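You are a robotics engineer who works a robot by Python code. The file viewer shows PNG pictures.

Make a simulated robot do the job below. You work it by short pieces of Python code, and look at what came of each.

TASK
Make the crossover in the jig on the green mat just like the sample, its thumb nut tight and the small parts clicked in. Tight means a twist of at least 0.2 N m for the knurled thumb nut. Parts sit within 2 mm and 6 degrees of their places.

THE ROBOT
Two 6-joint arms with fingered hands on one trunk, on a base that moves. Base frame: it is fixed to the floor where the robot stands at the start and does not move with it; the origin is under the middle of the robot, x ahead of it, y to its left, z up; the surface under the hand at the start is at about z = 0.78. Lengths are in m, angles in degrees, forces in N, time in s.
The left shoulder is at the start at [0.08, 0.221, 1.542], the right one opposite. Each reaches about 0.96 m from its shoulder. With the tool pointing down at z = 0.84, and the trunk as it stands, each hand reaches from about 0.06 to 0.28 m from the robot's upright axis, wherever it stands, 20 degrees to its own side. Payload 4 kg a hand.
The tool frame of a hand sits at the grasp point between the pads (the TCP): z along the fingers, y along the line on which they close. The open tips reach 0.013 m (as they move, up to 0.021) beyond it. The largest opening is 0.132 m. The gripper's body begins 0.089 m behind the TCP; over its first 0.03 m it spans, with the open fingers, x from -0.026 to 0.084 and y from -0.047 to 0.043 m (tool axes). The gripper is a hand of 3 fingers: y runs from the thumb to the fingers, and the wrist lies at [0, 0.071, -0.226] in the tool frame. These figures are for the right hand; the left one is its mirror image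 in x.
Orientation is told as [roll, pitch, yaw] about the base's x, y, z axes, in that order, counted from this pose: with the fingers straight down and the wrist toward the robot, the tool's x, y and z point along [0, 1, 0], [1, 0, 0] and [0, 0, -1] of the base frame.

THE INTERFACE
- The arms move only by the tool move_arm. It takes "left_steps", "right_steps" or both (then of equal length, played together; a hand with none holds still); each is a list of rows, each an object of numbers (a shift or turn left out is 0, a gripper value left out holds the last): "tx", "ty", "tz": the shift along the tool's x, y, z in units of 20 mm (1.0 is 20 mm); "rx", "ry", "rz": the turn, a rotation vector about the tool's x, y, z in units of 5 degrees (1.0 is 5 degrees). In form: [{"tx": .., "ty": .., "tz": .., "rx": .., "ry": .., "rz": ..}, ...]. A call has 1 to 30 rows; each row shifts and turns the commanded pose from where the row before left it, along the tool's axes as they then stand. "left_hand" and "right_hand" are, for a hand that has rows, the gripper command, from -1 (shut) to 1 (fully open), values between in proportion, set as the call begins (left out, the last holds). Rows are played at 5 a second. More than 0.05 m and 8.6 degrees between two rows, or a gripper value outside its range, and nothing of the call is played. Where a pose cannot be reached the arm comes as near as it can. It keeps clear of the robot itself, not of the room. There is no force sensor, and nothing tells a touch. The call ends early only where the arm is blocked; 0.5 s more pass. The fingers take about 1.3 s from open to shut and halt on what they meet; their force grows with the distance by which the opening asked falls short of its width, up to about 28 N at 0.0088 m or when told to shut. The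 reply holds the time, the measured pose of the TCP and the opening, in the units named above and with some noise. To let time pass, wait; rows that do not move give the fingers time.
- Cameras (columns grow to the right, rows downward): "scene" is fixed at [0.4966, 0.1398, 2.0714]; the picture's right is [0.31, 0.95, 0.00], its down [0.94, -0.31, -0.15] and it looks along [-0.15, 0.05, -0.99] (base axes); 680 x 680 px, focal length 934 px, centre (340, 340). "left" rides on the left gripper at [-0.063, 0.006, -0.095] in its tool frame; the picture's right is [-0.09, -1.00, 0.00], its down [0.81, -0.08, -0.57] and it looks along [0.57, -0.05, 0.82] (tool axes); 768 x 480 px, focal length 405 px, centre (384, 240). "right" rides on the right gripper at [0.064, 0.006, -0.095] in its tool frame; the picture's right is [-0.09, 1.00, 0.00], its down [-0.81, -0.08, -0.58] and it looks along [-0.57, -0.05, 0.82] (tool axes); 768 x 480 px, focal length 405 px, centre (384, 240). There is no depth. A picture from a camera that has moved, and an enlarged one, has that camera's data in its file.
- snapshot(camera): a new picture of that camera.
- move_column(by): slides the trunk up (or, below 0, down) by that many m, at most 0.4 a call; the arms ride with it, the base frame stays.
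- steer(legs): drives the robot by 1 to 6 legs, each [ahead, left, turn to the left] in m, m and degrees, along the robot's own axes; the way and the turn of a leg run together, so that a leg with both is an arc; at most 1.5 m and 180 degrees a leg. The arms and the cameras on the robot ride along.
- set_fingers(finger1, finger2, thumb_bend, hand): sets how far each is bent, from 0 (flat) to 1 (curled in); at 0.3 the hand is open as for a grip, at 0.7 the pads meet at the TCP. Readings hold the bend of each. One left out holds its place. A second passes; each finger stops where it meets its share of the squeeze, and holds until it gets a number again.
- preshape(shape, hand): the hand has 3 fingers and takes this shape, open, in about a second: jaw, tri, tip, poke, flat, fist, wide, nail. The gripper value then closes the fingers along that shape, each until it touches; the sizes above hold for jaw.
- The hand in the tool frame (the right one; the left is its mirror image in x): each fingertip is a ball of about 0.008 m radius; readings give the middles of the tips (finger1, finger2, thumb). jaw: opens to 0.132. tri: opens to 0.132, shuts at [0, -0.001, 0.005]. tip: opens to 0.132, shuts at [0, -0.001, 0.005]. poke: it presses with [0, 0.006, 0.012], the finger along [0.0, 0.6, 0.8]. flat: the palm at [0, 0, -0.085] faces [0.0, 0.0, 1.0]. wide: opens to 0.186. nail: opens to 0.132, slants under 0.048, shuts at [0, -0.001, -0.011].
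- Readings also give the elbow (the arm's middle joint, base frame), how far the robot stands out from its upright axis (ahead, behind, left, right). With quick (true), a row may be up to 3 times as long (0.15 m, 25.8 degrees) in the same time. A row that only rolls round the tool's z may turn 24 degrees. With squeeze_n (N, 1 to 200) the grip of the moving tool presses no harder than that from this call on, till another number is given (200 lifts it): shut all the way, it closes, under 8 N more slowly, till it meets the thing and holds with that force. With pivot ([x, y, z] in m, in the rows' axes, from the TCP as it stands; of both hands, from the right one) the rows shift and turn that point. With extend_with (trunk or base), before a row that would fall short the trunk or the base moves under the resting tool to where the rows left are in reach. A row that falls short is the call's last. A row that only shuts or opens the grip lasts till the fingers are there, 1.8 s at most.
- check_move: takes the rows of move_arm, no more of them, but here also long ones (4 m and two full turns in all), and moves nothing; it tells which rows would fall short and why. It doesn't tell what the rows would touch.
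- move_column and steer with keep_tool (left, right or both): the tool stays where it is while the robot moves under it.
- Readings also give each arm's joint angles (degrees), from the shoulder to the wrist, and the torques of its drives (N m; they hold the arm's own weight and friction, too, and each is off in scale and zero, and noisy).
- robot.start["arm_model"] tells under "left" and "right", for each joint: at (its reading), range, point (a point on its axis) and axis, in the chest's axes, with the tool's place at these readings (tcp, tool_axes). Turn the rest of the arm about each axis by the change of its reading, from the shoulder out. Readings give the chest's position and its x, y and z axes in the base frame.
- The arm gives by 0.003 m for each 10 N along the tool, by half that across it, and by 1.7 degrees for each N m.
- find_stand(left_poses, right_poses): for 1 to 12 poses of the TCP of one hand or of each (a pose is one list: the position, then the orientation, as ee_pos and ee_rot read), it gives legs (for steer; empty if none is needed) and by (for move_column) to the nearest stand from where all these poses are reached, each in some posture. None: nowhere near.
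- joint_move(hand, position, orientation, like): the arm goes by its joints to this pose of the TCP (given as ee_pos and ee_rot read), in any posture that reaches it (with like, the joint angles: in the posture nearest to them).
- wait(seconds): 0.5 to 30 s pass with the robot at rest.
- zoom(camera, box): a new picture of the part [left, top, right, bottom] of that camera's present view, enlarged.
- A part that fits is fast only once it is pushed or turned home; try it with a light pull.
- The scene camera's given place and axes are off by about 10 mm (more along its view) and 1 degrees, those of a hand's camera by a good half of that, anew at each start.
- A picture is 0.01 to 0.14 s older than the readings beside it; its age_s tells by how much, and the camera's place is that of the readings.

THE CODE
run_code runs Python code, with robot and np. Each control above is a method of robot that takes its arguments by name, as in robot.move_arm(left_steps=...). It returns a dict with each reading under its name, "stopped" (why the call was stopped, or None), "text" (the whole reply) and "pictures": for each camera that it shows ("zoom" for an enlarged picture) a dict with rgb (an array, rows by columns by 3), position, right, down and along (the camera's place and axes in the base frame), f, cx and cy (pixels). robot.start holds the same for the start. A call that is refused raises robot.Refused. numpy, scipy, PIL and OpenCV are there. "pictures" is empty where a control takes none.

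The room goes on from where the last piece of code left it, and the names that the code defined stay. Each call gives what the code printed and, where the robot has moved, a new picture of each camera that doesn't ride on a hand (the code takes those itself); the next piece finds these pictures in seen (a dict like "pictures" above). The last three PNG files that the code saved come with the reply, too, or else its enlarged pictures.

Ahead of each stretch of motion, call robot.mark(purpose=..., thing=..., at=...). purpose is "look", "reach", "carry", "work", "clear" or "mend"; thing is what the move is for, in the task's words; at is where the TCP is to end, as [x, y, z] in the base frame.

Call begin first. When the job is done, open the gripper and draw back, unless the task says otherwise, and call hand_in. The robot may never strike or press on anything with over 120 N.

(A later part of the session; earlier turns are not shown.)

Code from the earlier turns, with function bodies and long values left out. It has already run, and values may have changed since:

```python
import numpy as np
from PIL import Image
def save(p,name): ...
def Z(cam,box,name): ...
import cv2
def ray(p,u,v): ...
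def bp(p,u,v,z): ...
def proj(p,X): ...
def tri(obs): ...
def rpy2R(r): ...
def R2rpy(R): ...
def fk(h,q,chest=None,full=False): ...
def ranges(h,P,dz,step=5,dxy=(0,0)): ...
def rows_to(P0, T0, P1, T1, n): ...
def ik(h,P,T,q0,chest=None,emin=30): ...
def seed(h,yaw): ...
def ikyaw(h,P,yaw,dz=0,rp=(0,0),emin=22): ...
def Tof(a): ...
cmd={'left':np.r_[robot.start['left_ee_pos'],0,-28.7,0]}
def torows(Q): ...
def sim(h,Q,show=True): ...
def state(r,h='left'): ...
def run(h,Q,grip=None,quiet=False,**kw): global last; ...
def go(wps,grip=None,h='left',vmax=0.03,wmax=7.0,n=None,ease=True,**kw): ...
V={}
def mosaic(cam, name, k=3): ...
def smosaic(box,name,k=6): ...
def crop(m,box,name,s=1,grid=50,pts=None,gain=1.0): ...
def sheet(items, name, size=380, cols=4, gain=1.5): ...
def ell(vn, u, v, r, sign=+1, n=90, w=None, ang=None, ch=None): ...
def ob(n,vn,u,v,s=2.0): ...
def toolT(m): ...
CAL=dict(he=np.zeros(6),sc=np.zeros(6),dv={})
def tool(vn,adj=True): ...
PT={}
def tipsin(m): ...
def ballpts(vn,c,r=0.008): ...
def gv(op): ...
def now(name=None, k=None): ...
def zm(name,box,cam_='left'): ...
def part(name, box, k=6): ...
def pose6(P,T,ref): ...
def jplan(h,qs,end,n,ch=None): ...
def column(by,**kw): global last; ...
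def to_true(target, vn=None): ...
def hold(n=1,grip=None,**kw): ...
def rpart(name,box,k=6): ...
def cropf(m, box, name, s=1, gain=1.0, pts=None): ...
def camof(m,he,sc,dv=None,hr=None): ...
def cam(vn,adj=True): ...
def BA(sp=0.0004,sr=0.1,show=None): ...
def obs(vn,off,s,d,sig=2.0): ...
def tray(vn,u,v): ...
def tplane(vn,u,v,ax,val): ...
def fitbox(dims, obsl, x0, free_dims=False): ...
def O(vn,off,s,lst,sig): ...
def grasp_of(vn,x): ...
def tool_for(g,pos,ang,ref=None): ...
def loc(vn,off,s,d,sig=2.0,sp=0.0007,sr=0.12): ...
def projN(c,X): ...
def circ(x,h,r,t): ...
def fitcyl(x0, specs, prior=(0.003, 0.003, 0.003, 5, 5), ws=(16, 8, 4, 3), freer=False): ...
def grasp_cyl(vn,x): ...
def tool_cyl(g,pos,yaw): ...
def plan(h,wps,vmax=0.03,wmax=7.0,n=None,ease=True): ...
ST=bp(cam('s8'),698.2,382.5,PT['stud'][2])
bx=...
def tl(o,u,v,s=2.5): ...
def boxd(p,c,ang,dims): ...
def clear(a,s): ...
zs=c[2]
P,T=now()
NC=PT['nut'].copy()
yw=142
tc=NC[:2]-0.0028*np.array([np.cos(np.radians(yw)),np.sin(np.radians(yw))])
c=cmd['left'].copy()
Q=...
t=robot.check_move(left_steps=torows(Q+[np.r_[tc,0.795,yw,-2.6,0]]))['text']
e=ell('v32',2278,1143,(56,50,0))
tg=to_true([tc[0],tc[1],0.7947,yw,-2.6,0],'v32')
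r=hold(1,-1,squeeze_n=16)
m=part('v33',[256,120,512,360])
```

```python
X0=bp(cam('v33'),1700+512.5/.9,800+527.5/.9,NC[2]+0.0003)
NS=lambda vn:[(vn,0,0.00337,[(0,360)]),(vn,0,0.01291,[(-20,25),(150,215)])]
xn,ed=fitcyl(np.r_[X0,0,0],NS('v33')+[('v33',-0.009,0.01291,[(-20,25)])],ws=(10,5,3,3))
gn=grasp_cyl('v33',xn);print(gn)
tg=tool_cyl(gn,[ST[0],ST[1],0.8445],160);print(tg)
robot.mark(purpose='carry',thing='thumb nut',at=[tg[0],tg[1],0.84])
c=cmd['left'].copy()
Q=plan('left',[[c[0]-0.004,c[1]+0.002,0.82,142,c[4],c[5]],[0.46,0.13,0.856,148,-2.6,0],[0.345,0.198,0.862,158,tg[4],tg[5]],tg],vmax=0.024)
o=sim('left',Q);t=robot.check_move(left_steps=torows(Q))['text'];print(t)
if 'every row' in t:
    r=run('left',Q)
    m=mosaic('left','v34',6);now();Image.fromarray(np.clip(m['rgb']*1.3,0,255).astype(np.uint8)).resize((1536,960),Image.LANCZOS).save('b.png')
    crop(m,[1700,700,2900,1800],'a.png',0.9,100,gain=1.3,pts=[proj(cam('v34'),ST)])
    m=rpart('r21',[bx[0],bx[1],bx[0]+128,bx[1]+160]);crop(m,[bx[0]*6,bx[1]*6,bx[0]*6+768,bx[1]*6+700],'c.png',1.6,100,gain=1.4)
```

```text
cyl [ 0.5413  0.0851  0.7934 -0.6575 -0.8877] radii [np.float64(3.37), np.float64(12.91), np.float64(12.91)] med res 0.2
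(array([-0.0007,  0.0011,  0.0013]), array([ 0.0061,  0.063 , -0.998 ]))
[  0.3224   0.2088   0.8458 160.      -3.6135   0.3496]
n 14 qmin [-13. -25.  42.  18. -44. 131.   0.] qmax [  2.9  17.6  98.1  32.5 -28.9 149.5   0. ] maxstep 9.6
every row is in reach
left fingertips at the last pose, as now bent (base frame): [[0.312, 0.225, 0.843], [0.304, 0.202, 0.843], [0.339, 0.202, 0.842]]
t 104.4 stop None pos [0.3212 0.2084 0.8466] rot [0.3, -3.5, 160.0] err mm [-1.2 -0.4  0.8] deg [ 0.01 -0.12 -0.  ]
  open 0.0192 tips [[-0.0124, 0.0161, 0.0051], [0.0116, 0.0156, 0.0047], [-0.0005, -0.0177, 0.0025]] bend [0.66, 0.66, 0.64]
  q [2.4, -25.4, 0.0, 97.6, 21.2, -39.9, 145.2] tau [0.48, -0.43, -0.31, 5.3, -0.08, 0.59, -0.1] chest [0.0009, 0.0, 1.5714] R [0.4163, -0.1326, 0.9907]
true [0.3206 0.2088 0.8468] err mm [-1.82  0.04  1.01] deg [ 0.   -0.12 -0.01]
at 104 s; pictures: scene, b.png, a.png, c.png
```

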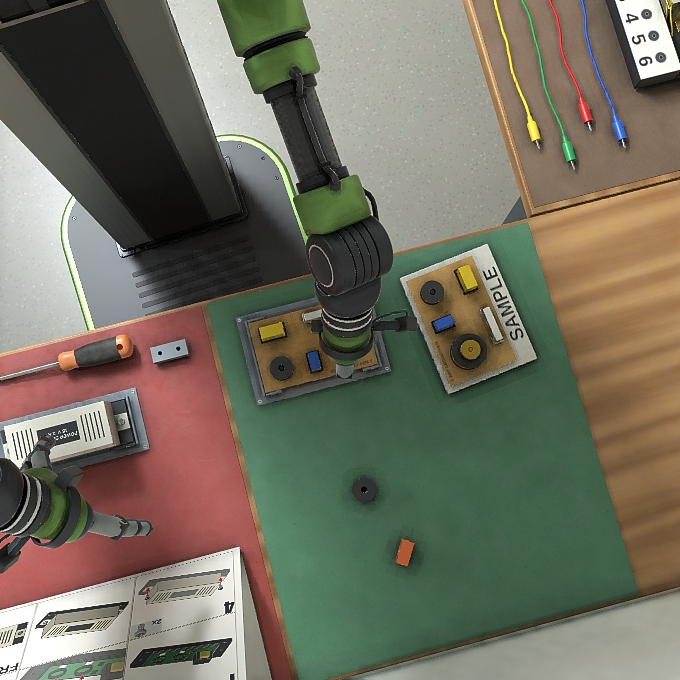

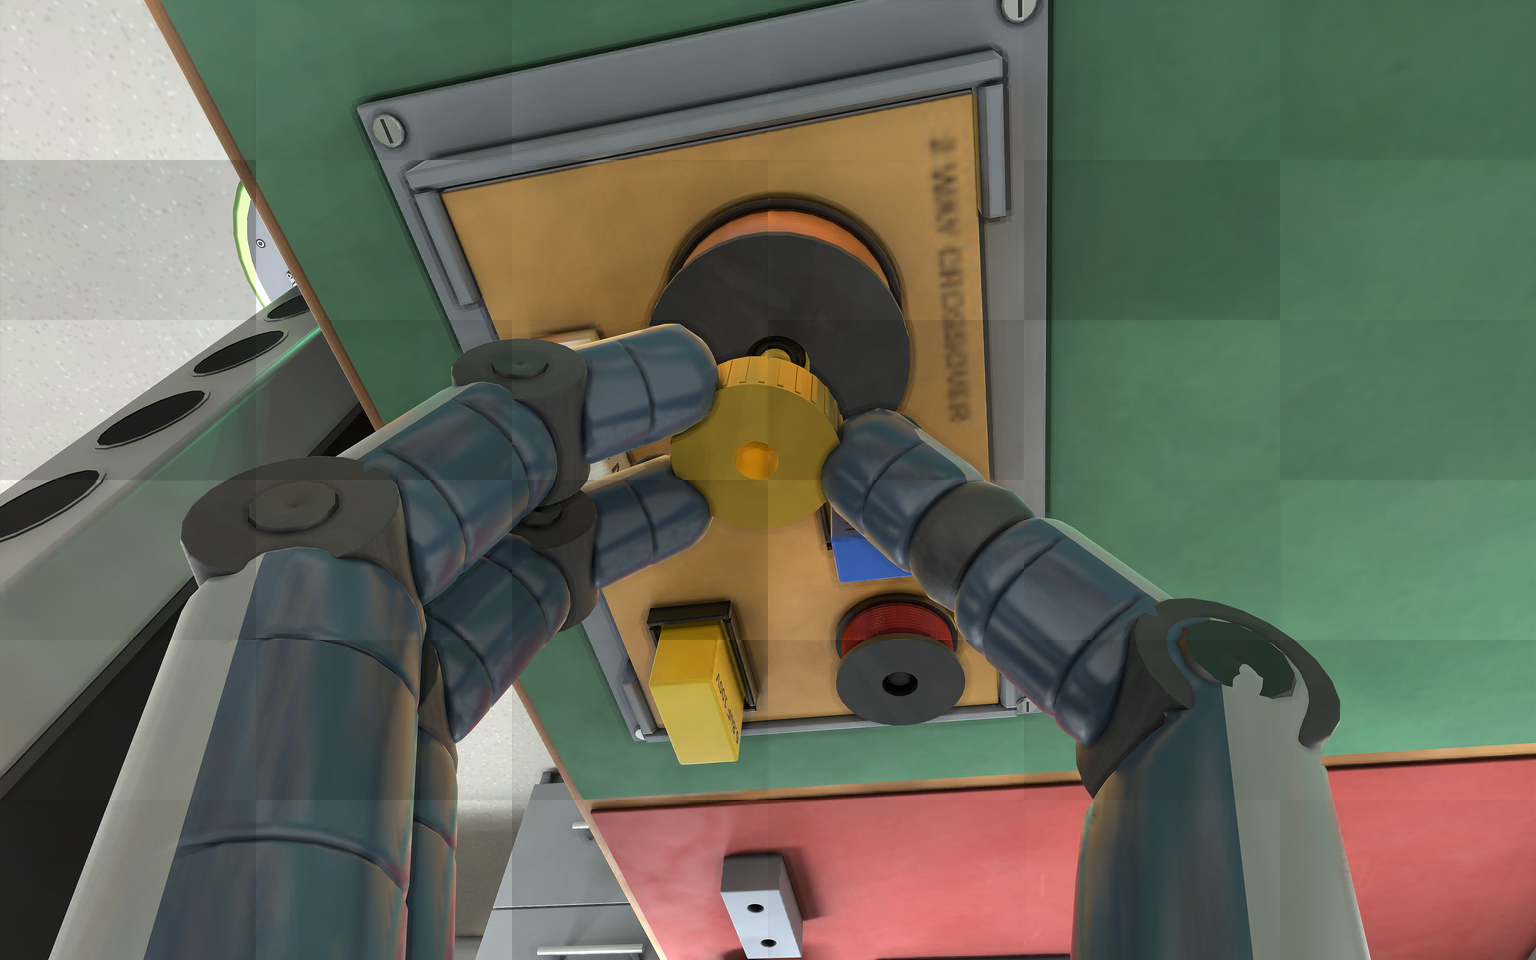

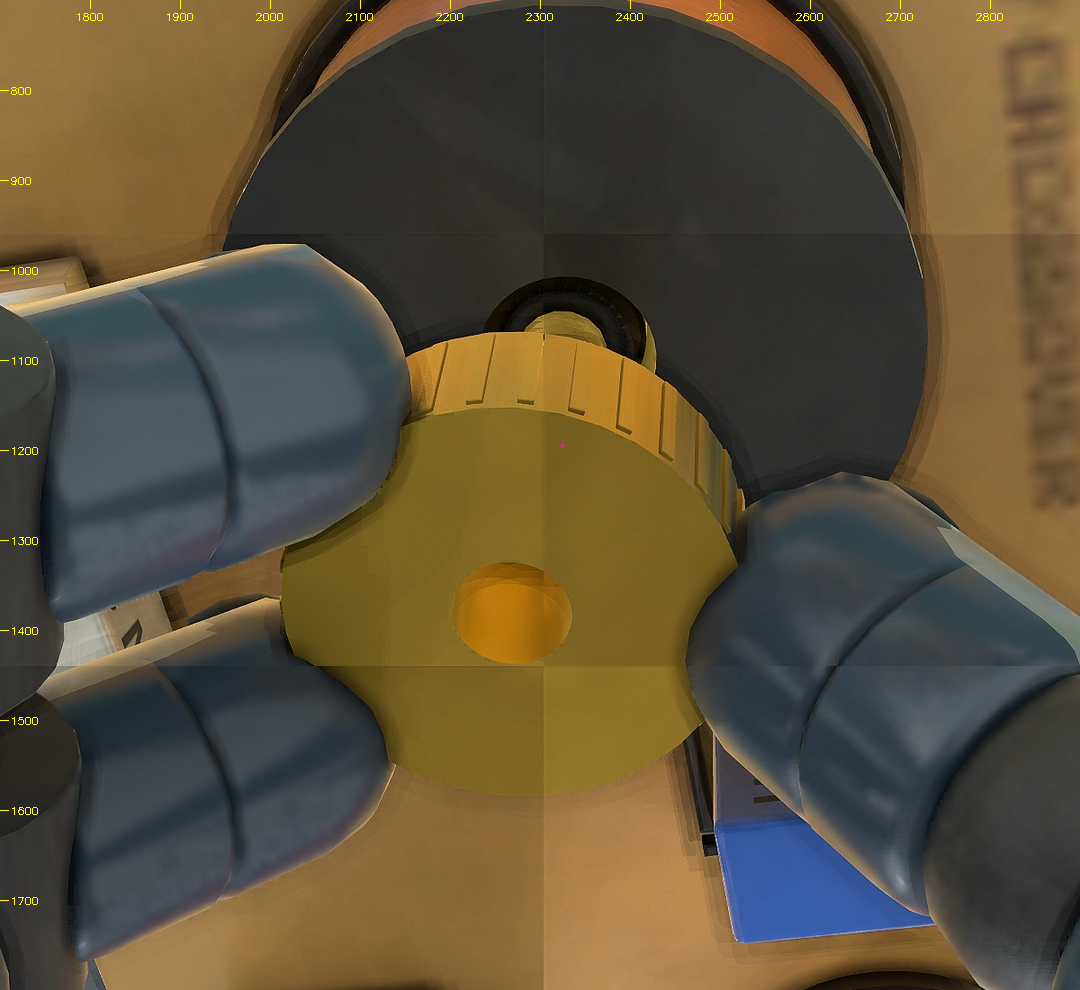

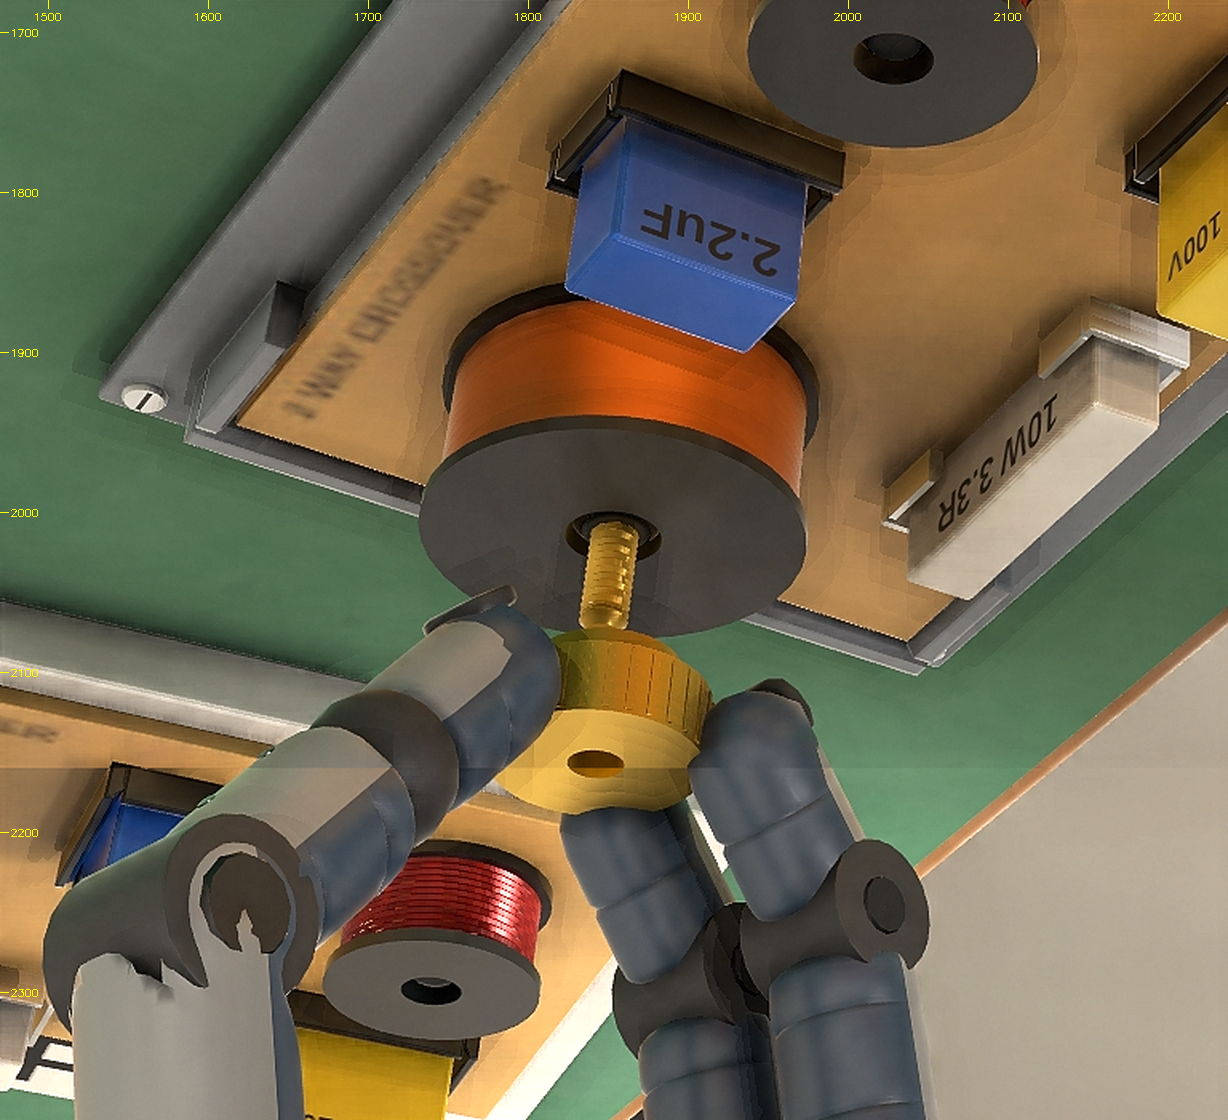

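```python
names=['scMP','scPP','scPM','hyPP_','hyMP_','hyPM_']
sheet([('v34',*proj(cam('v34'),PT[n]),75,[proj(cam('v34'),PT[n])]) for n in names]+[('s9',698,385,30),('r20',1847,2072,30)],'a.png',size=375,gain=1.6)
loc('r20',(1470,1680),1.3,dict(scPP=(117,326),hbPP_=(444,153),hbMM_=(685,156),hrPM_=(884,272),hrMM_=(966,299),hrPP_=(717,427),hyPP_=(913,155)),1.5)
loc('r21',(1470,1680),1.6,dict(scPP=(144.5,400.5),hbPP_=(547,188),hbMM_=(843,192),hrPM_=(1089,334),hrMM_=(1190,367),hrPP_=(883,524),hyPP_=(1125,190)),1.5)
X0=np.r_[ST[:2],0.8138,0,0]
xl,ed=fitcyl(X0,[('r21',0,0.0239,[(-80,80),(-130,-80),(80,140)]),('r21',-0.022,0.0239,[(-85,-40),(50,85)]),('s9',0,0.0239,[(0,220)])],prior=(.003,.003,.003,.01,.01),ws=(8,4,3,3))
```

```text
r20 dv [-0.08 -0.23  0.21] [-0.01 -0.03  0.02] res [-0.7 -0.1  0.   0.4 -0.6  0.5  1.3 -1.6  0.3 -0.5 -0.3  0.1  0.2  1.1]
r21 dv [-0.37 -0.24  0.25] [0.01 0.04 0.06] res [-0.6 -0.1  0.2  0.2 -0.3  0.3  1.2 -1.5  0.1 -0.3 -0.3  0.4 -0.   1.2]
cyl [0.3218 0.2096 0.8138 0.0008 0.0008] radii [np.float64(23.9), np.float64(23.9), np.float64(23.9)] med res 0.49
at 104 s; pictures: a.png
```

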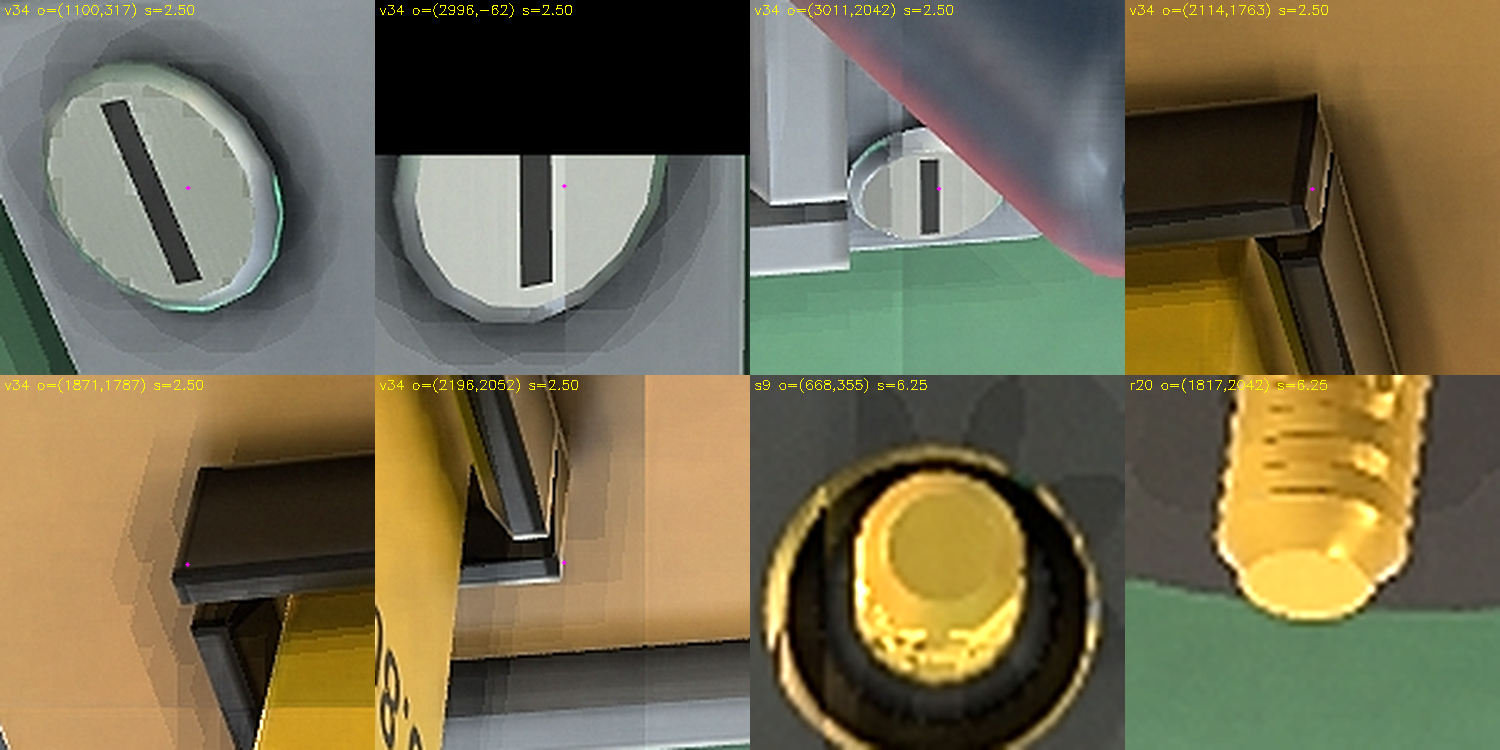

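```python
loc('v34',(0,0),1,dict(scMP=tl((1100,317),151.5,191),scPP=tl((2996,-62),536,178),scPM=tl((3011,2042),929.5,197),hyPP_=tl((2114,1763),1305,204),hyMP_=tl((1871,1787),173,574),hyPM_=tl((2196,2052),562,578)),2)
ST2,rs=tri([(cam('s9'),668+(943-750)/6.25,355+(546-375)/6.25),(cam('r20'),1817+(1308-1125)/6.25,2042+(584-375)/6.25)]);print('stud',ST2,rs,ST)
xl2,ed=fitcyl(xl,[('v34',0,0.0239,[(-60,100)]),('v34',0,0.00597,[(-50,80)])],prior=(.003,.003,1e-5,.01,.01),ws=(10,4,3,3))
X0=tri([(cam('v34'),1700+512.5/.9,700+612.5/.9),(cam('r21'),1470+595.5/1.6,1680+763.5/1.6)]);print(X0)
xn,ed=fitcyl(np.r_[X0[0],0,0],NS('v34')+[('v34',-0.009,0.01291,[(-20,25)]),('r21',0,0.00337,[(0,360)]),('r21',0,0.01291,[(-15,45)])],ws=(8,4,3,3))
gn=grasp_cyl('v34',xn);print(gn,tool('v34')[0],cmd['left'])
crop(V['r21'],[1750,2020,1950,2220],'c.png',5,50,gain=1.3,pts=np.vstack([ed['r21'],projN(cam('r21'),circ(xn,-0.013,0.008,np.linspace(0,6.28,60))),projN(cam('r21'),circ(xn,-0.009,0.0129,np.linspace(0,6.28,60)))]))
```

```text
v34 dv [ 0.42 -0.29 -0.56] [ 0.03 -0.08 -0.12] res [ 0.4  0.7  0.7 -0.   1.1 -0.2 -1.2 -0.8  0.   0.6 -1.5 -0.6]
stud [0.3215 0.21   0.8267] [array([-0.4, -0.6]), array([-0.8, -0.2])] [0.3216 0.2099 0.8266]
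cyl [0.3217 0.2095 0.8138 0.0006 0.0008] radii [np.float64(23.9), np.float64(5.97)] med res 0.25
(array([0.3202, 0.2096, 0.8442]), [array([ 0.4, -0.2]), array([0.1, 0.1])])
cyl [ 0.3201  0.2096  0.8443 -0.8029 -0.2089] radii [np.float64(3.37), np.float64(12.91), np.float64(12.91), np.float64(3.37), np.float64(12.91)] med res 0.25
(array([-0.0006,  0.0011,  0.002 ]), array([-0.0076,  0.0682, -0.9976])) [0.3211 0.2086 0.8462] [  0.3224   0.2088   0.8458 160.      -3.6135   0.3496]
at 104 s; pictures: c.png
```

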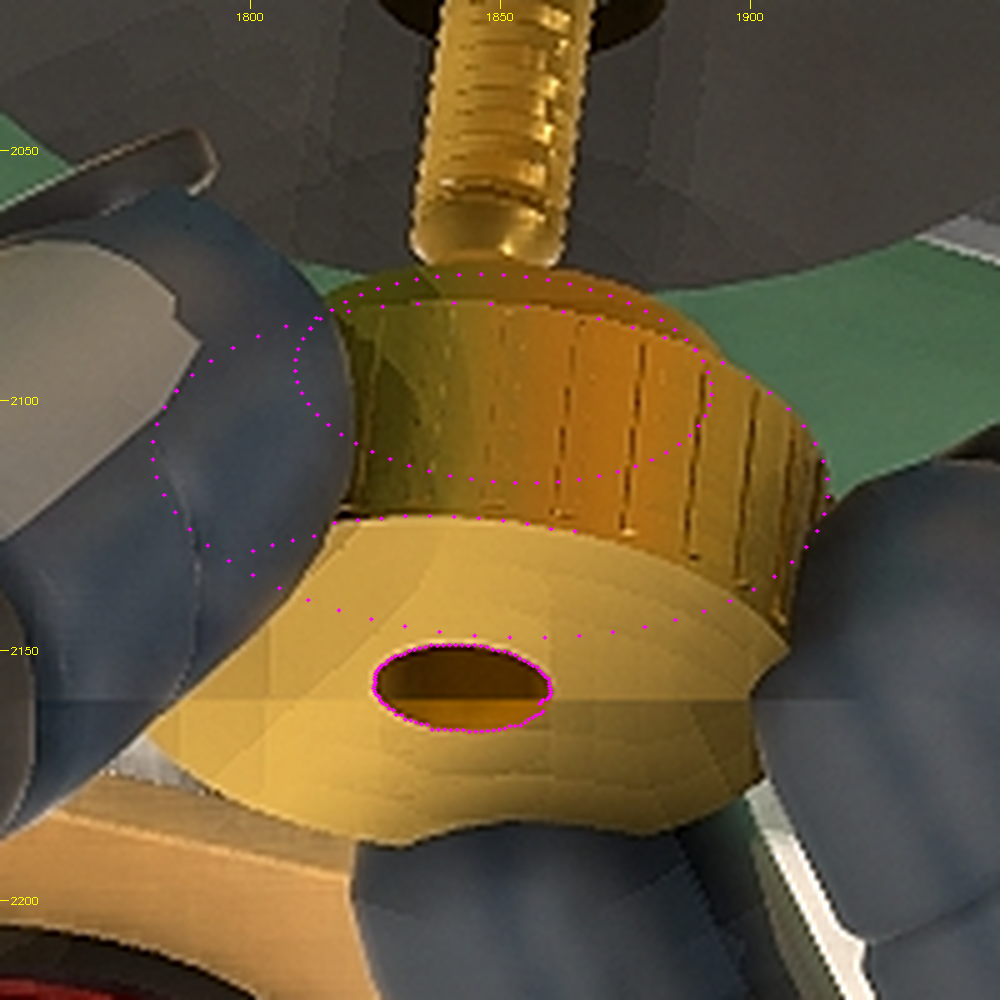

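```python
ST=np.array([0.3215,0.2100,0.8267])
c=to_true(tool_cyl(gn,[ST[0],ST[1],0.8355],160),'v34');print(c);zs=c[2]
Q=[cmd['left'].copy()]+[np.r_[c[:2],zs+dz,c[3:]] for dz in [0.007,0.005,0.003,0.0015,0.0]]
r=run('left',Q)
m=part('v35',[256,100,512,340]);crop(m,[1700,700,2900,1800],'a.png',0.9,100,gain=1.3,pts=[proj(cam('v35'),ST)])
m=rpart('r22',[bx[0],bx[1],bx[0]+128,bx[1]+160]);crop(m,[bx[0]*6,bx[1]*6,bx[0]*6+768,bx[1]*6+700],'c.png',1.6,100,gain=1.4)
```

```text
[  0.3239   0.2092   0.837  160.1213  -4.0855  -0.334 ]
t 105.6 stop None pos [0.3235 0.21   0.8372] rot [0.0, -4.1, 160.0] err mm [-0.4  0.8  0.2] deg [-0.31  0.13 -0.1 ]
  open 0.0192 tips [[-0.0115, 0.0146, 0.005], [0.0116, 0.0156, 0.0047], [-0.0005, -0.0177, 0.0025]] bend [0.66, 0.66, 0.64]
  q [1.9, -24.5, 0.0, 95.7, 20.3, -39.1, 145.8] tau [0.94, 0.97, -0.25, 5.3, -0.03, 0.65, -0.33] chest [0.0008, -0.0001, 1.5714] R [0.4162, -0.1327, 0.9906]
v35 true [0.3217 0.2098 0.8396] err mm [-2.18  0.54  2.58] deg [-0.15  0.11 -0.22]
at 106 s; pictures: scene, a.png, c.png
```

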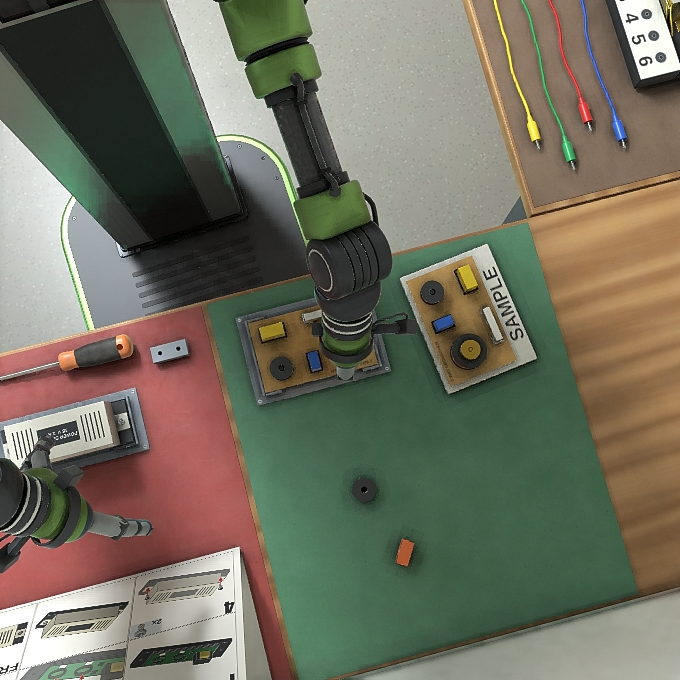

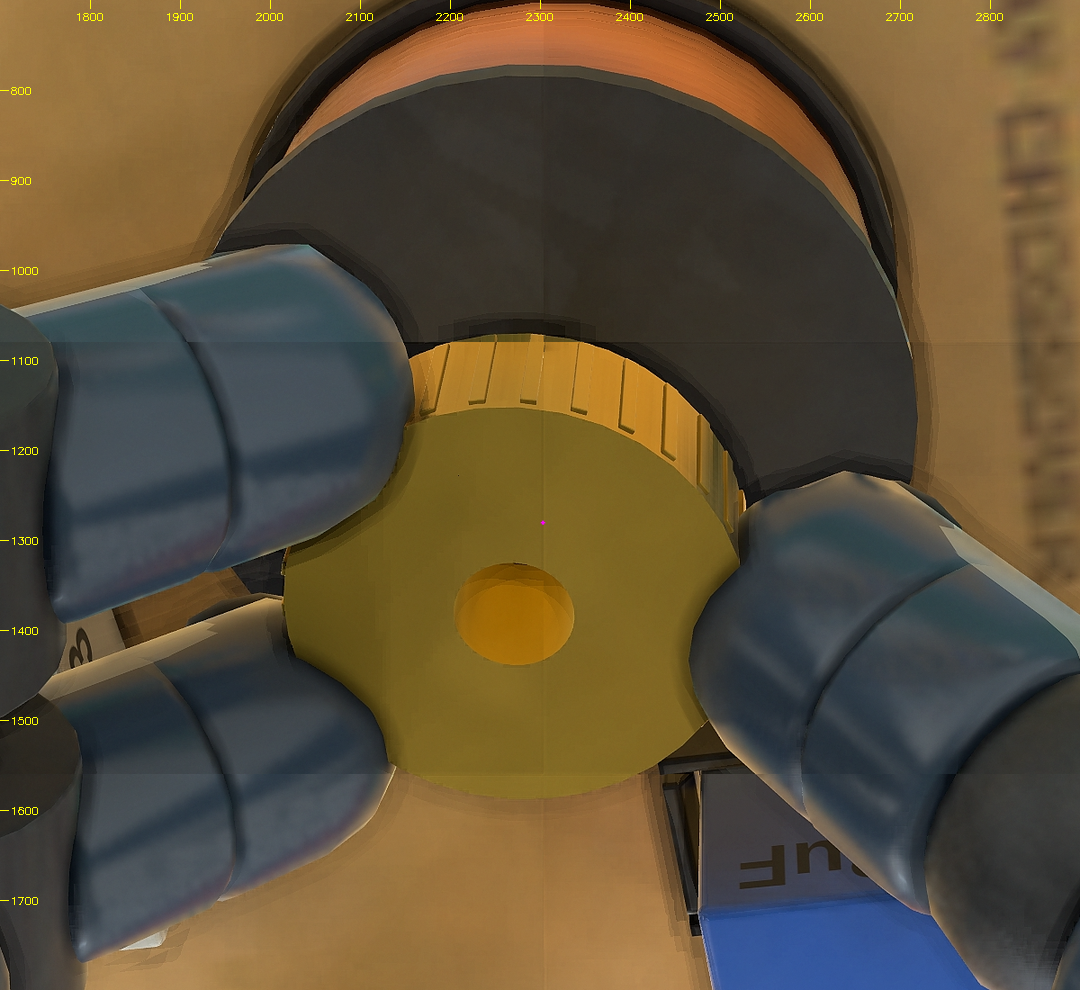

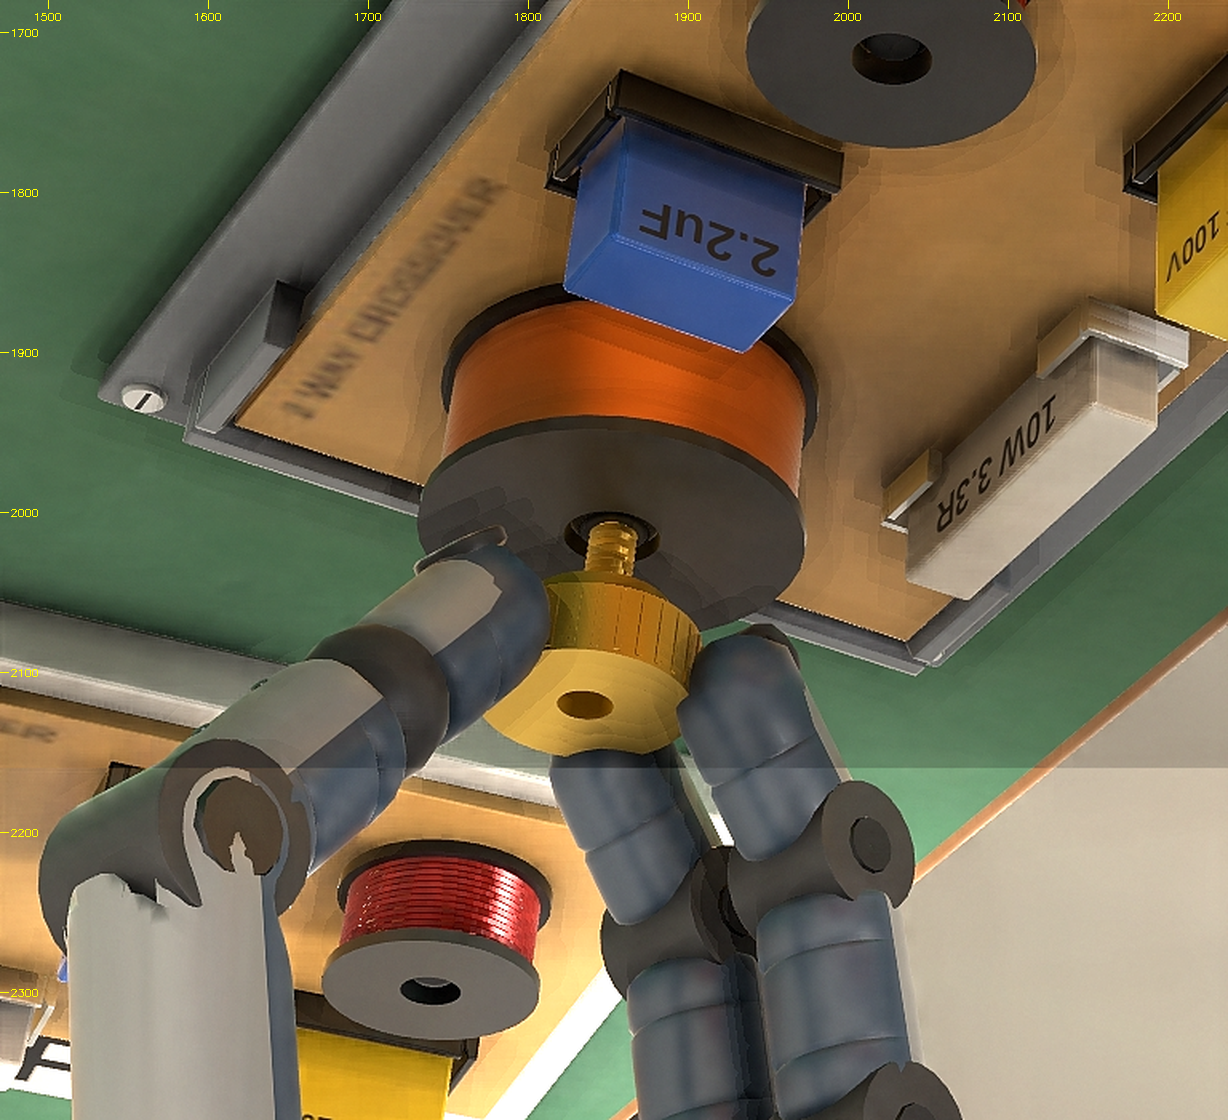

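```python
import copy
def shiftloc(vn,ref,boxes):
    # locate a right view from an earlier located one by matching static patches
    A=V[ref]['rgb'].mean(2).astype(np.float32);B=V[vn]['rgb'].mean(2).astype(np.float32);d={}
    for n in boxes:
        u,v=proj(cam(ref),PT[n]);u0,v0=int(u),int(v);t=A[v0-22:v0+22,u0-22:u0+22];s=B[v0-52:v0+52,u0-52:u0+52]
        R=cv2.matchTemplate(s,t,cv2.TM_CCOEFF_NORMED);_,mx,_,(i,j)=cv2.minMaxLoc(R)
        if mx>0.8 and 0<i<60 and 0<j<60:
            di=0.5*(R[j,i-1]-R[j,i+1])/(R[j,i-1]-2*R[j,i]+R[j,i+1]);dj=0.5*(R[j-1,i]-R[j+1,i])/(R[j-1,i]-2*R[j,i]+R[j+1,i])
            d[n]=(u+i+di-30,v+j+dj-30)
    if len(d)>=2: loc(vn,(0,0),1,d,0.5)
    return d
RN_=['hbPP_','hbPM_','hbMM_','hrPM_','hrMM_','hrPP_','hyPP_']
shiftloc('r22','r21',RN_)
def loc_coil(vn,rg=[(-60,100)],h0=None):
    # shift a left view so that the large coil's top rim lies where it is known to be
    CAL['dv'][vn]=np.zeros(6)
    x,ed=fitcyl(xl,[(vn,0,0.0239,rg)],prior=(.003,.003,.003,.01,.01),ws=(30,12,4,3));CAL['dv'][vn]=np.r_[xl[:3]-x[:3],0,0,0];print('dv',(CAL['dv'][vn][:3]*1000).round(2));return ed
X0=tri([(cam('v35',False),1700+514/.9,700+614/.9),(cam('r22'),1470+585/1.6,1680+704/1.6)]);print(X0)
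CAL['dv']['v35']=np.zeros(6)
x,ed=fitcyl(np.r_[bp(cam('v35'),2290,1185,0.8138)[:2],0.8138,0,0]*0+xl+[-0.001,0,0.001,0,0],[('v35',0,0.0239,[(-60,100)]),('v35',-0.022,0.0239,[(-70,-30),(30,70)])],prior=(.003,.003,.003,.01,.01),ws=(14,8,4,3));CAL['dv']['v35']=np.r_[xl[:3]-x[:3],0,0,0];print(CAL['dv']['v35'])
X0=tri([(cam('v35'),1700+514/.9,700+614/.9),(cam('r22'),1470+585/1.6,1680+704/1.6)]);print(X0)
xn,ed2=fitcyl(np.r_[X0[0],0,0],NS('v35')+[('v35',-0.009,0.01291,[(-20,25)]),('r22',0,0.00337,[(0,360)]),('r22',0,0.01291,[(-15,45)])],ws=(8,4,3,3))
crop(V['v35'],[1700,600,2900,1800],'a.png',0.8,100,gain=1.3,pts=np.vstack([ed['v35'],ed2['v35']]))
print(grasp_cyl('v35',xn),tool('v35')[0],cmd['left'])
```

```text
r22 dv [-0.29 -0.22  0.21] [0.01 0.06 0.07] res [-0.   0.1 -0.1 -0.1 -0.3 -0.1  0.1  0.   0.  -0.  -0.1  0.   0.3  0.1]
(array([0.3213, 0.2103, 0.8366]), [array([13. , -6.4]), array([3.4, 1.7])])
cyl [ 0.3205  0.2094  0.8123 -0.002  -0.0008] radii [np.float64(23.9), np.float64(23.9)] med res 0.92
[0.0013 0.0001 0.0015 0.     0.     0.    ]
(array([0.3219, 0.2096, 0.8369]), [array([ 6.4, -3.1]), array([1.7, 0.9])])
cyl [ 0.3216  0.2095  0.837  -2.5105  2.0921] radii [np.float64(3.37), np.float64(12.91), np.float64(12.91), np.float64(3.37), np.float64(12.91)] med res 1.0
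(array([0.0008, 0.0008, 0.0041]), array([-0.0563,  0.053 , -0.997 ])) [0.3229 0.2099 0.841 ] [  0.3239   0.2092   0.837  160.1213  -4.0855  -0.334 ]
at 106 s; pictures: a.png
```

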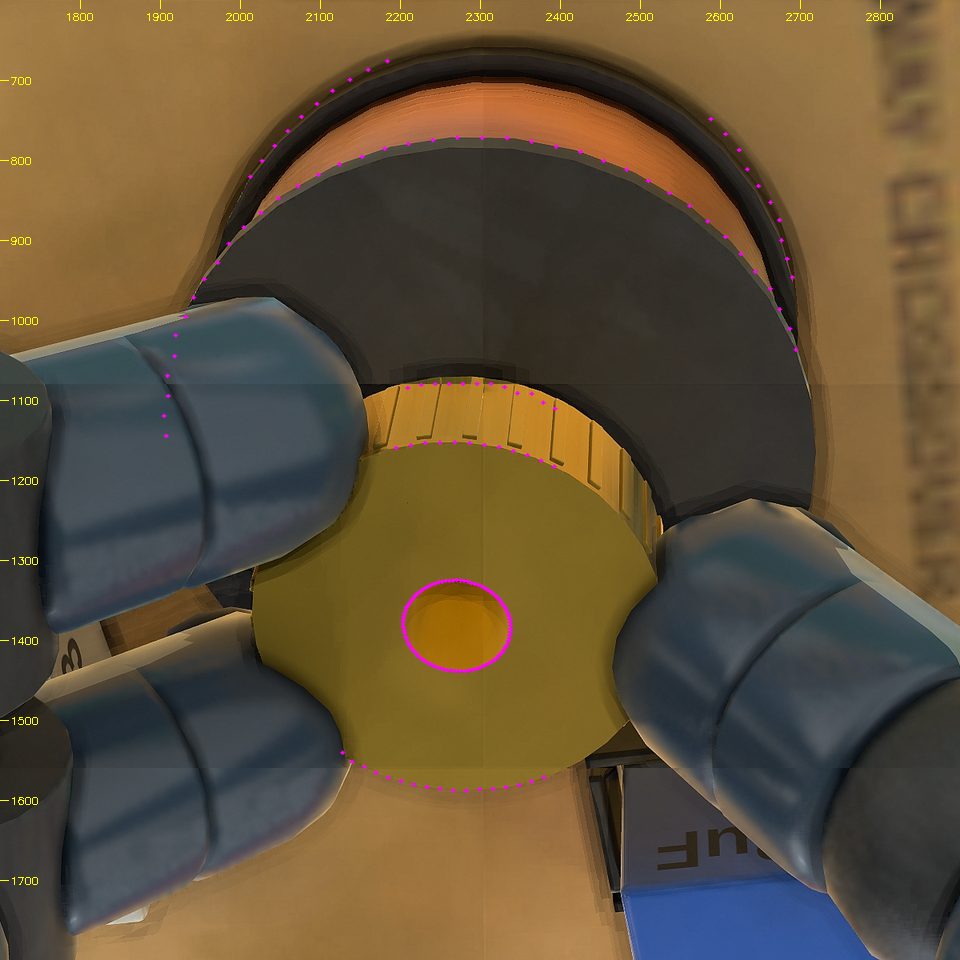

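```python
def nutz(vn,z0,show=None):
    # top of the nut from the side camera, taking it to be on the stud's axis in depth
    c=cam(vn);u,v=proj(c,[ST[0],ST[1],z0])
    g=V[vn]['rgb'].astype(np.float32);best=None
    T_=V['r22']['rgb'][2120-16:2120+16,1836-26:1836+26].astype(np.float32).mean(2)
    S=g[int(v)-16-30:int(v)+16+30,int(u)-26-20:int(u)+26+20].mean(2);R=cv2.matchTemplate(S,T_,cv2.TM_CCOEFF_NORMED);_,mx,_,(i,j)=cv2.minMaxLoc(R)
    e=ell(vn,int(u)+i-20,int(v)+j-30,(17.6,8.6,3),w=4);o,d=ray(c,*e[0])
    t=(ST[:2]-o[:2])@d[:2]/(d[:2]@d[:2]);X=o+t*d
    print(vn,'nut top',X.round(4),'match',round(mx,2),'ell',e[1],e[2]);return X
nutz('r21',0.8443);nutz('r22',0.8365)
```

```text
r21 nut top [0.3201 0.2095 0.8443] match 0.94 ell [17.3 35.5] 0.1
r22 nut top [0.322  0.2102 0.8366] match 1.0 ell [17.6 35.3] 0.11
at 106 s; pictures: none, as the robot has not moved
```

```python
robot.mark(purpose='work',thing='thumb nut',at=[0.322,0.210,0.835])
c0=cmd['left'].copy();T0=Tof(c0[3:]);N0=c0[:3]+T0@gn[0];print(N0)
def stroke1(yaws):
    Q=[]
    for y in yaws:
        a=c0[3]-y;w=min(1,a/70);N=N0*(1-w)+w*np.r_[ST[0]+0.0002,ST[1],N0[2]];N[2]=N0[2]-0.0015*min(1,a/15)-0.001*a/360
        o=np.r_[y,c0[4:]];Q.append(np.r_[N-Tof(o)@gn[0],o])
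    return Q
ys=np.r_[c0[3]-4,np.linspace(c0[3]-12,-4,19)]
Q=[c0]+stroke1(ys);Qall=Q+stroke1(np.linspace(-12,-166,20))
o=sim('left',Qall);print(robot.check_move(left_steps=torows(Q))['text']);print(robot.check_move(left_steps=torows(Qall[::2]))['text'])
```

```text
[0.3229 0.2102 0.8351]
n 40 qmin [ -15.  -24.   83.  -38. -110. -147.    0.] qmax [ 10.2  -8.9  94.8  38.  -38.7 146.2   0. ] maxstep 13.2
every row is in reach
left fingertips at the last pose, as now bent (base frame): [[0.334, 0.198, 0.833], [0.336, 0.222, 0.832], [0.302, 0.212, 0.832]]
every row is in reach
left fingertips at the last pose, as now bent (base frame): [[0.305, 0.217, 0.831], [0.311, 0.194, 0.831], [0.34, 0.214, 0.83]]
at 106 s; pictures: scene
```

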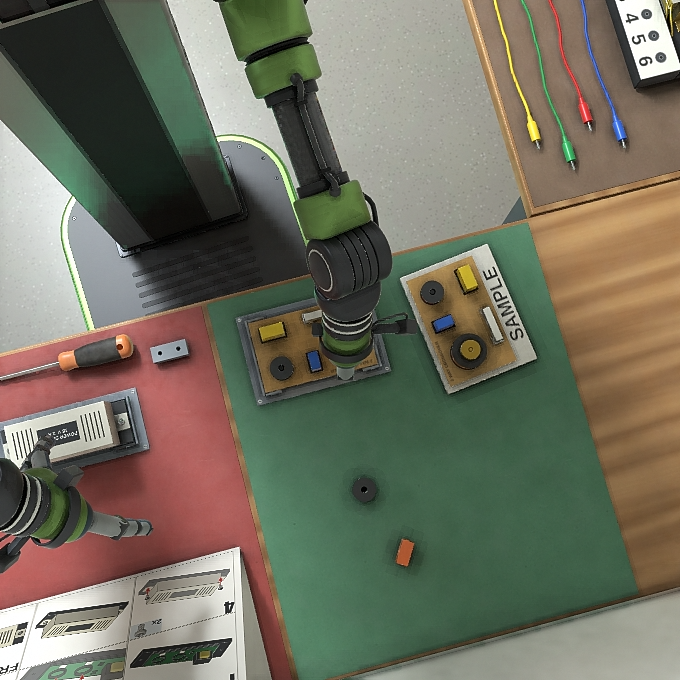

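```python
r=run('left',Q)
m=part('v36',[256,100,512,340]);crop(m,[1700,700,2900,1800],'a.png',0.8,100,gain=1.3,pts=[proj(cam('v36'),ST)])
m=rpart('r23',[bx[0],bx[1],bx[0]+128,bx[1]+160]);crop(m,[bx[0]*6,bx[1]*6,bx[0]*6+768,bx[1]*6+700],'c.png',1.4,100,gain=1.4)
shiftloc('r23','r21',RN_);nutz('r23',0.8355)
```

```text
t 110.1 stop None pos [0.3192 0.2108 0.8376] rot [-0.4, -3.9, -3.8] err mm [-1.3  0.1  2.6] deg [-0.05  0.19  0.2 ]
  open 0.019 tips [[-0.0115, 0.015, 0.0036], [0.012, 0.014, 0.0045], [-0.0005, -0.0177, 0.0025]] bend [0.66, 0.66, 0.64]
  q [-2.4, -9.6, 0.0, 84.0, -0.5, -110.4, -1.5] tau [0.18, 4.91, -0.28, 4.93, -0.26, -0.86, -0.29] chest [0.0014, 0.0, 1.5714] R [0.4166, -0.1326, 0.9905]
v36 true [0.3202 0.2111 0.8358] err mm [-0.28  0.4   0.76] deg [-0.14  0.17  0.34]
r23 dv [-0.33 -0.61  0.17] [-0.01  0.09  0.01] res [-0.3  0.3  0.4 -0.8 -0.6  0.4  0.2  0.1 -0.1 -0.2 -0.4  0.2  0.9  0. ]
r23 nut top [0.3208 0.2098 0.8347] match 0.87 ell [16.9 35.1] 0.09
at 110 s; pictures: scene, a.png, c.png
```

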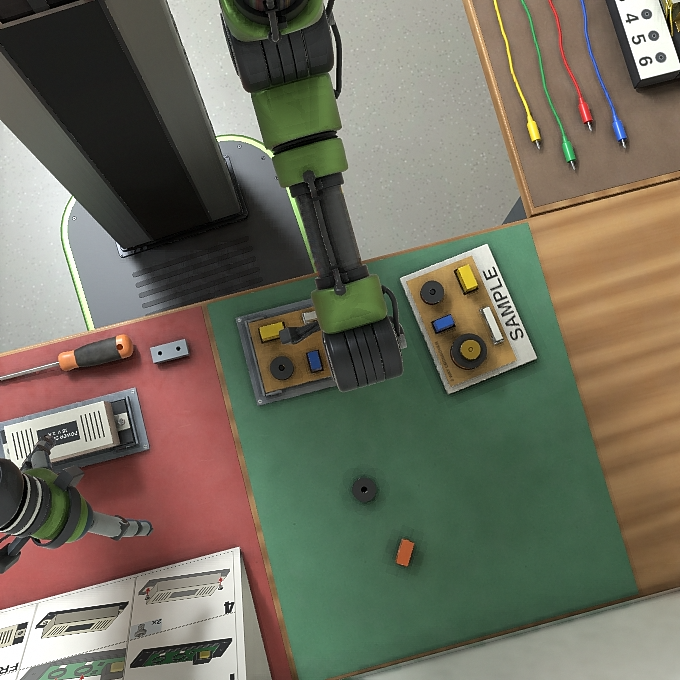

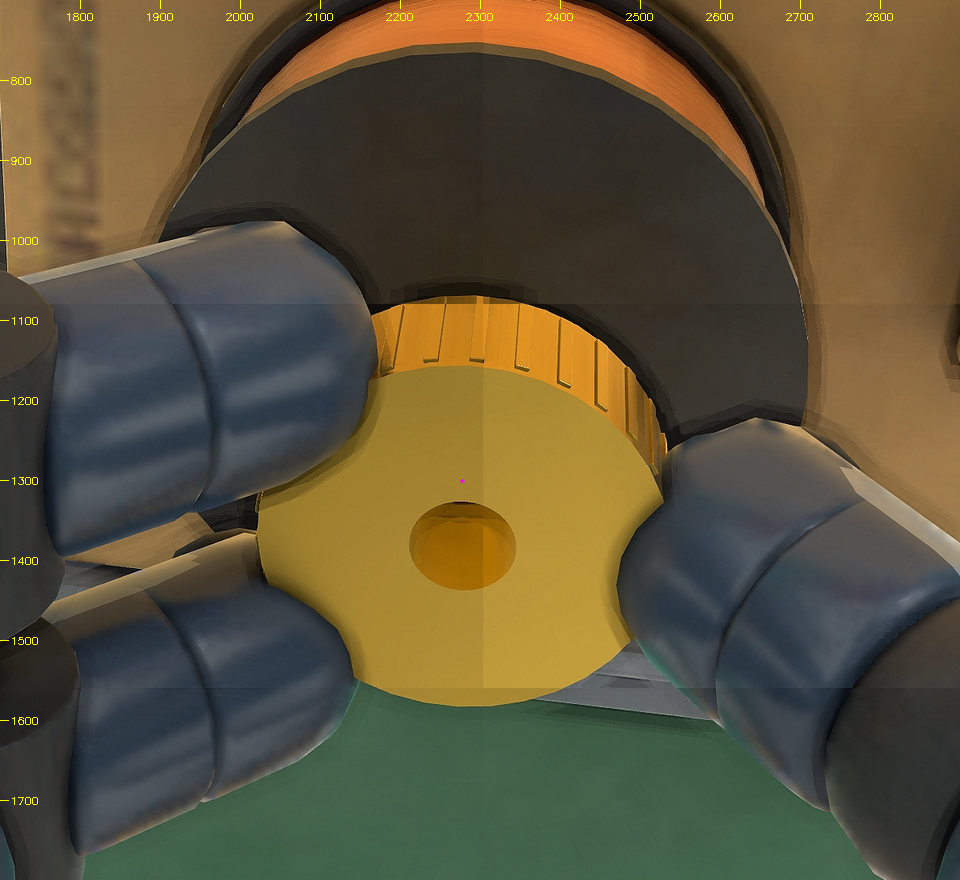

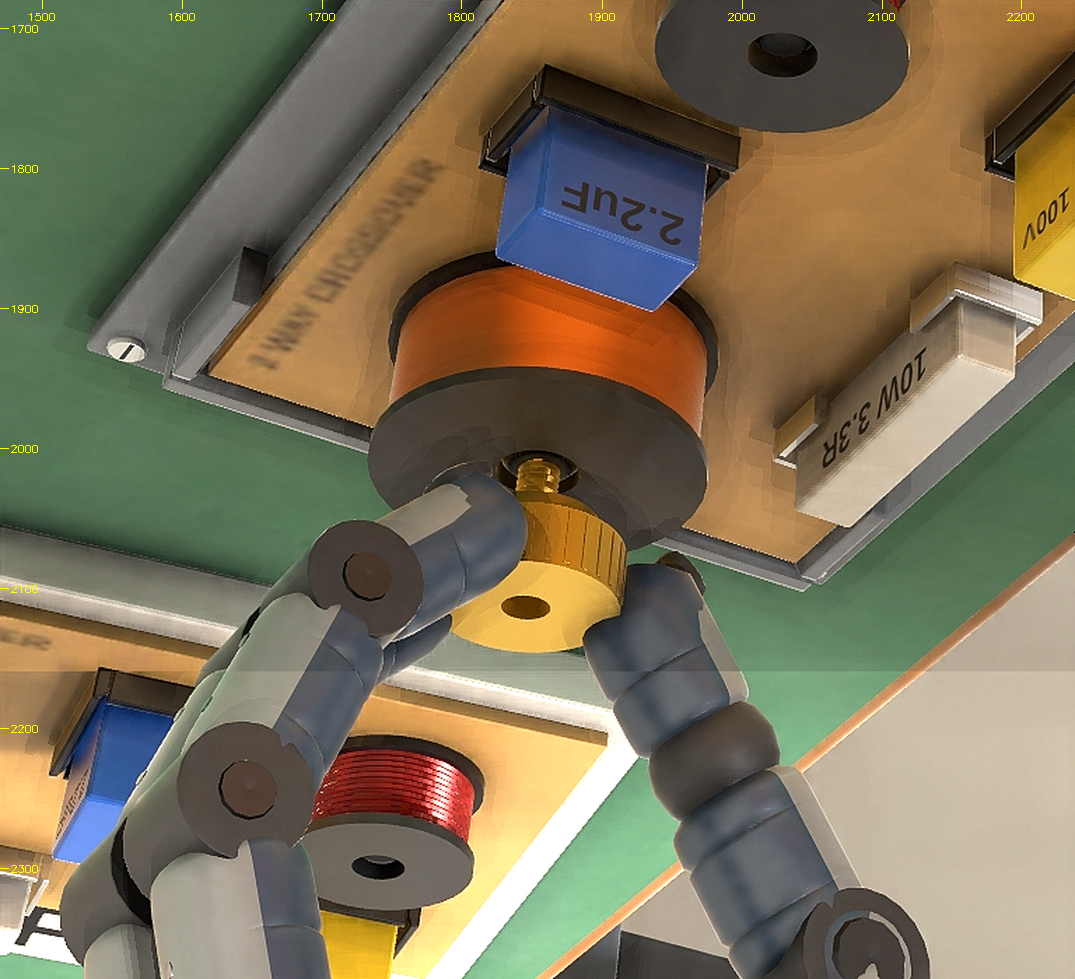

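```python
def nutQ(yaws,zs_,g=None,tilt=None,xy=None):
    g=gn[0] if g is None else g;tilt=c0[4:] if tilt is None else tilt;xy=[ST[0]+0.0002,ST[1]] if xy is None else xy
    return [np.r_[np.r_[xy,z]-Tof(np.r_[y,tilt])@g,y,tilt] for y,z in zip(yaws,zs_)]
zN=(cmd['left'][:3]+Tof(cmd['left'][3:])@gn[0])[2];print(zN)
Q=[cmd['left'].copy()]+nutQ([-7,-11,-15,-19],zN-np.array([.001,.002,.003,.0035]))
r=run('left',Q)
m=part('v37',[256,100,512,340]);crop(m,[1700,700,2900,1800],'a.png',0.8,100,gain=1.3,pts=[proj(cam('v37'),ST)])
m=rpart('r24',[bx[0],bx[1],bx[0]+128,bx[1]+160]);crop(m,[bx[0]*6,bx[1]*6,bx[0]*6+768,bx[1]*6+700],'c.png',1.4,100,gain=1.4)
shiftloc('r24','r21',RN_);nutz('r24',0.833)
```

```text
0.8330955917764644
t 111.3 stop None pos [0.3212 0.2106 0.8318] rot [-0.4, -3.7, -18.8] err mm [ 0.5 -0.4  0.3] deg [0.06 0.39 0.2 ]
  open 0.019 tips [[-0.0115, 0.015, 0.0036], [0.012, 0.014, 0.0045], [-0.0005, -0.0177, 0.0025]] bend [0.66, 0.66, 0.64]
  q [-5.1, -9.4, 0.0, 83.1, -8.1, -109.0, -14.2] tau [0.37, 3.98, -0.23, 3.83, -0.54, -1.26, -0.26] chest [0.0013, 0.0006, 1.5711] R [0.4165, -0.1327, 0.9906]
v37 true [0.3207 0.2121 0.8335] err mm [-0.04  1.14  1.95] deg [-0.03  0.42  0.23]
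r24 dv [-0.03 -0.68  0.35] [-0.01  0.01  0.1 ] res [-0.3 -0.2 -0.4  0.1 -0.1  0.1  0.2 -0.1  0.2 -0.2 -0.1  0.3  0.7 -0.1]
r24 nut top [0.3214 0.21   0.8307] match 0.76 ell [17.8 35.1] 0.11
at 111 s; pictures: scene, a.png, c.png
```

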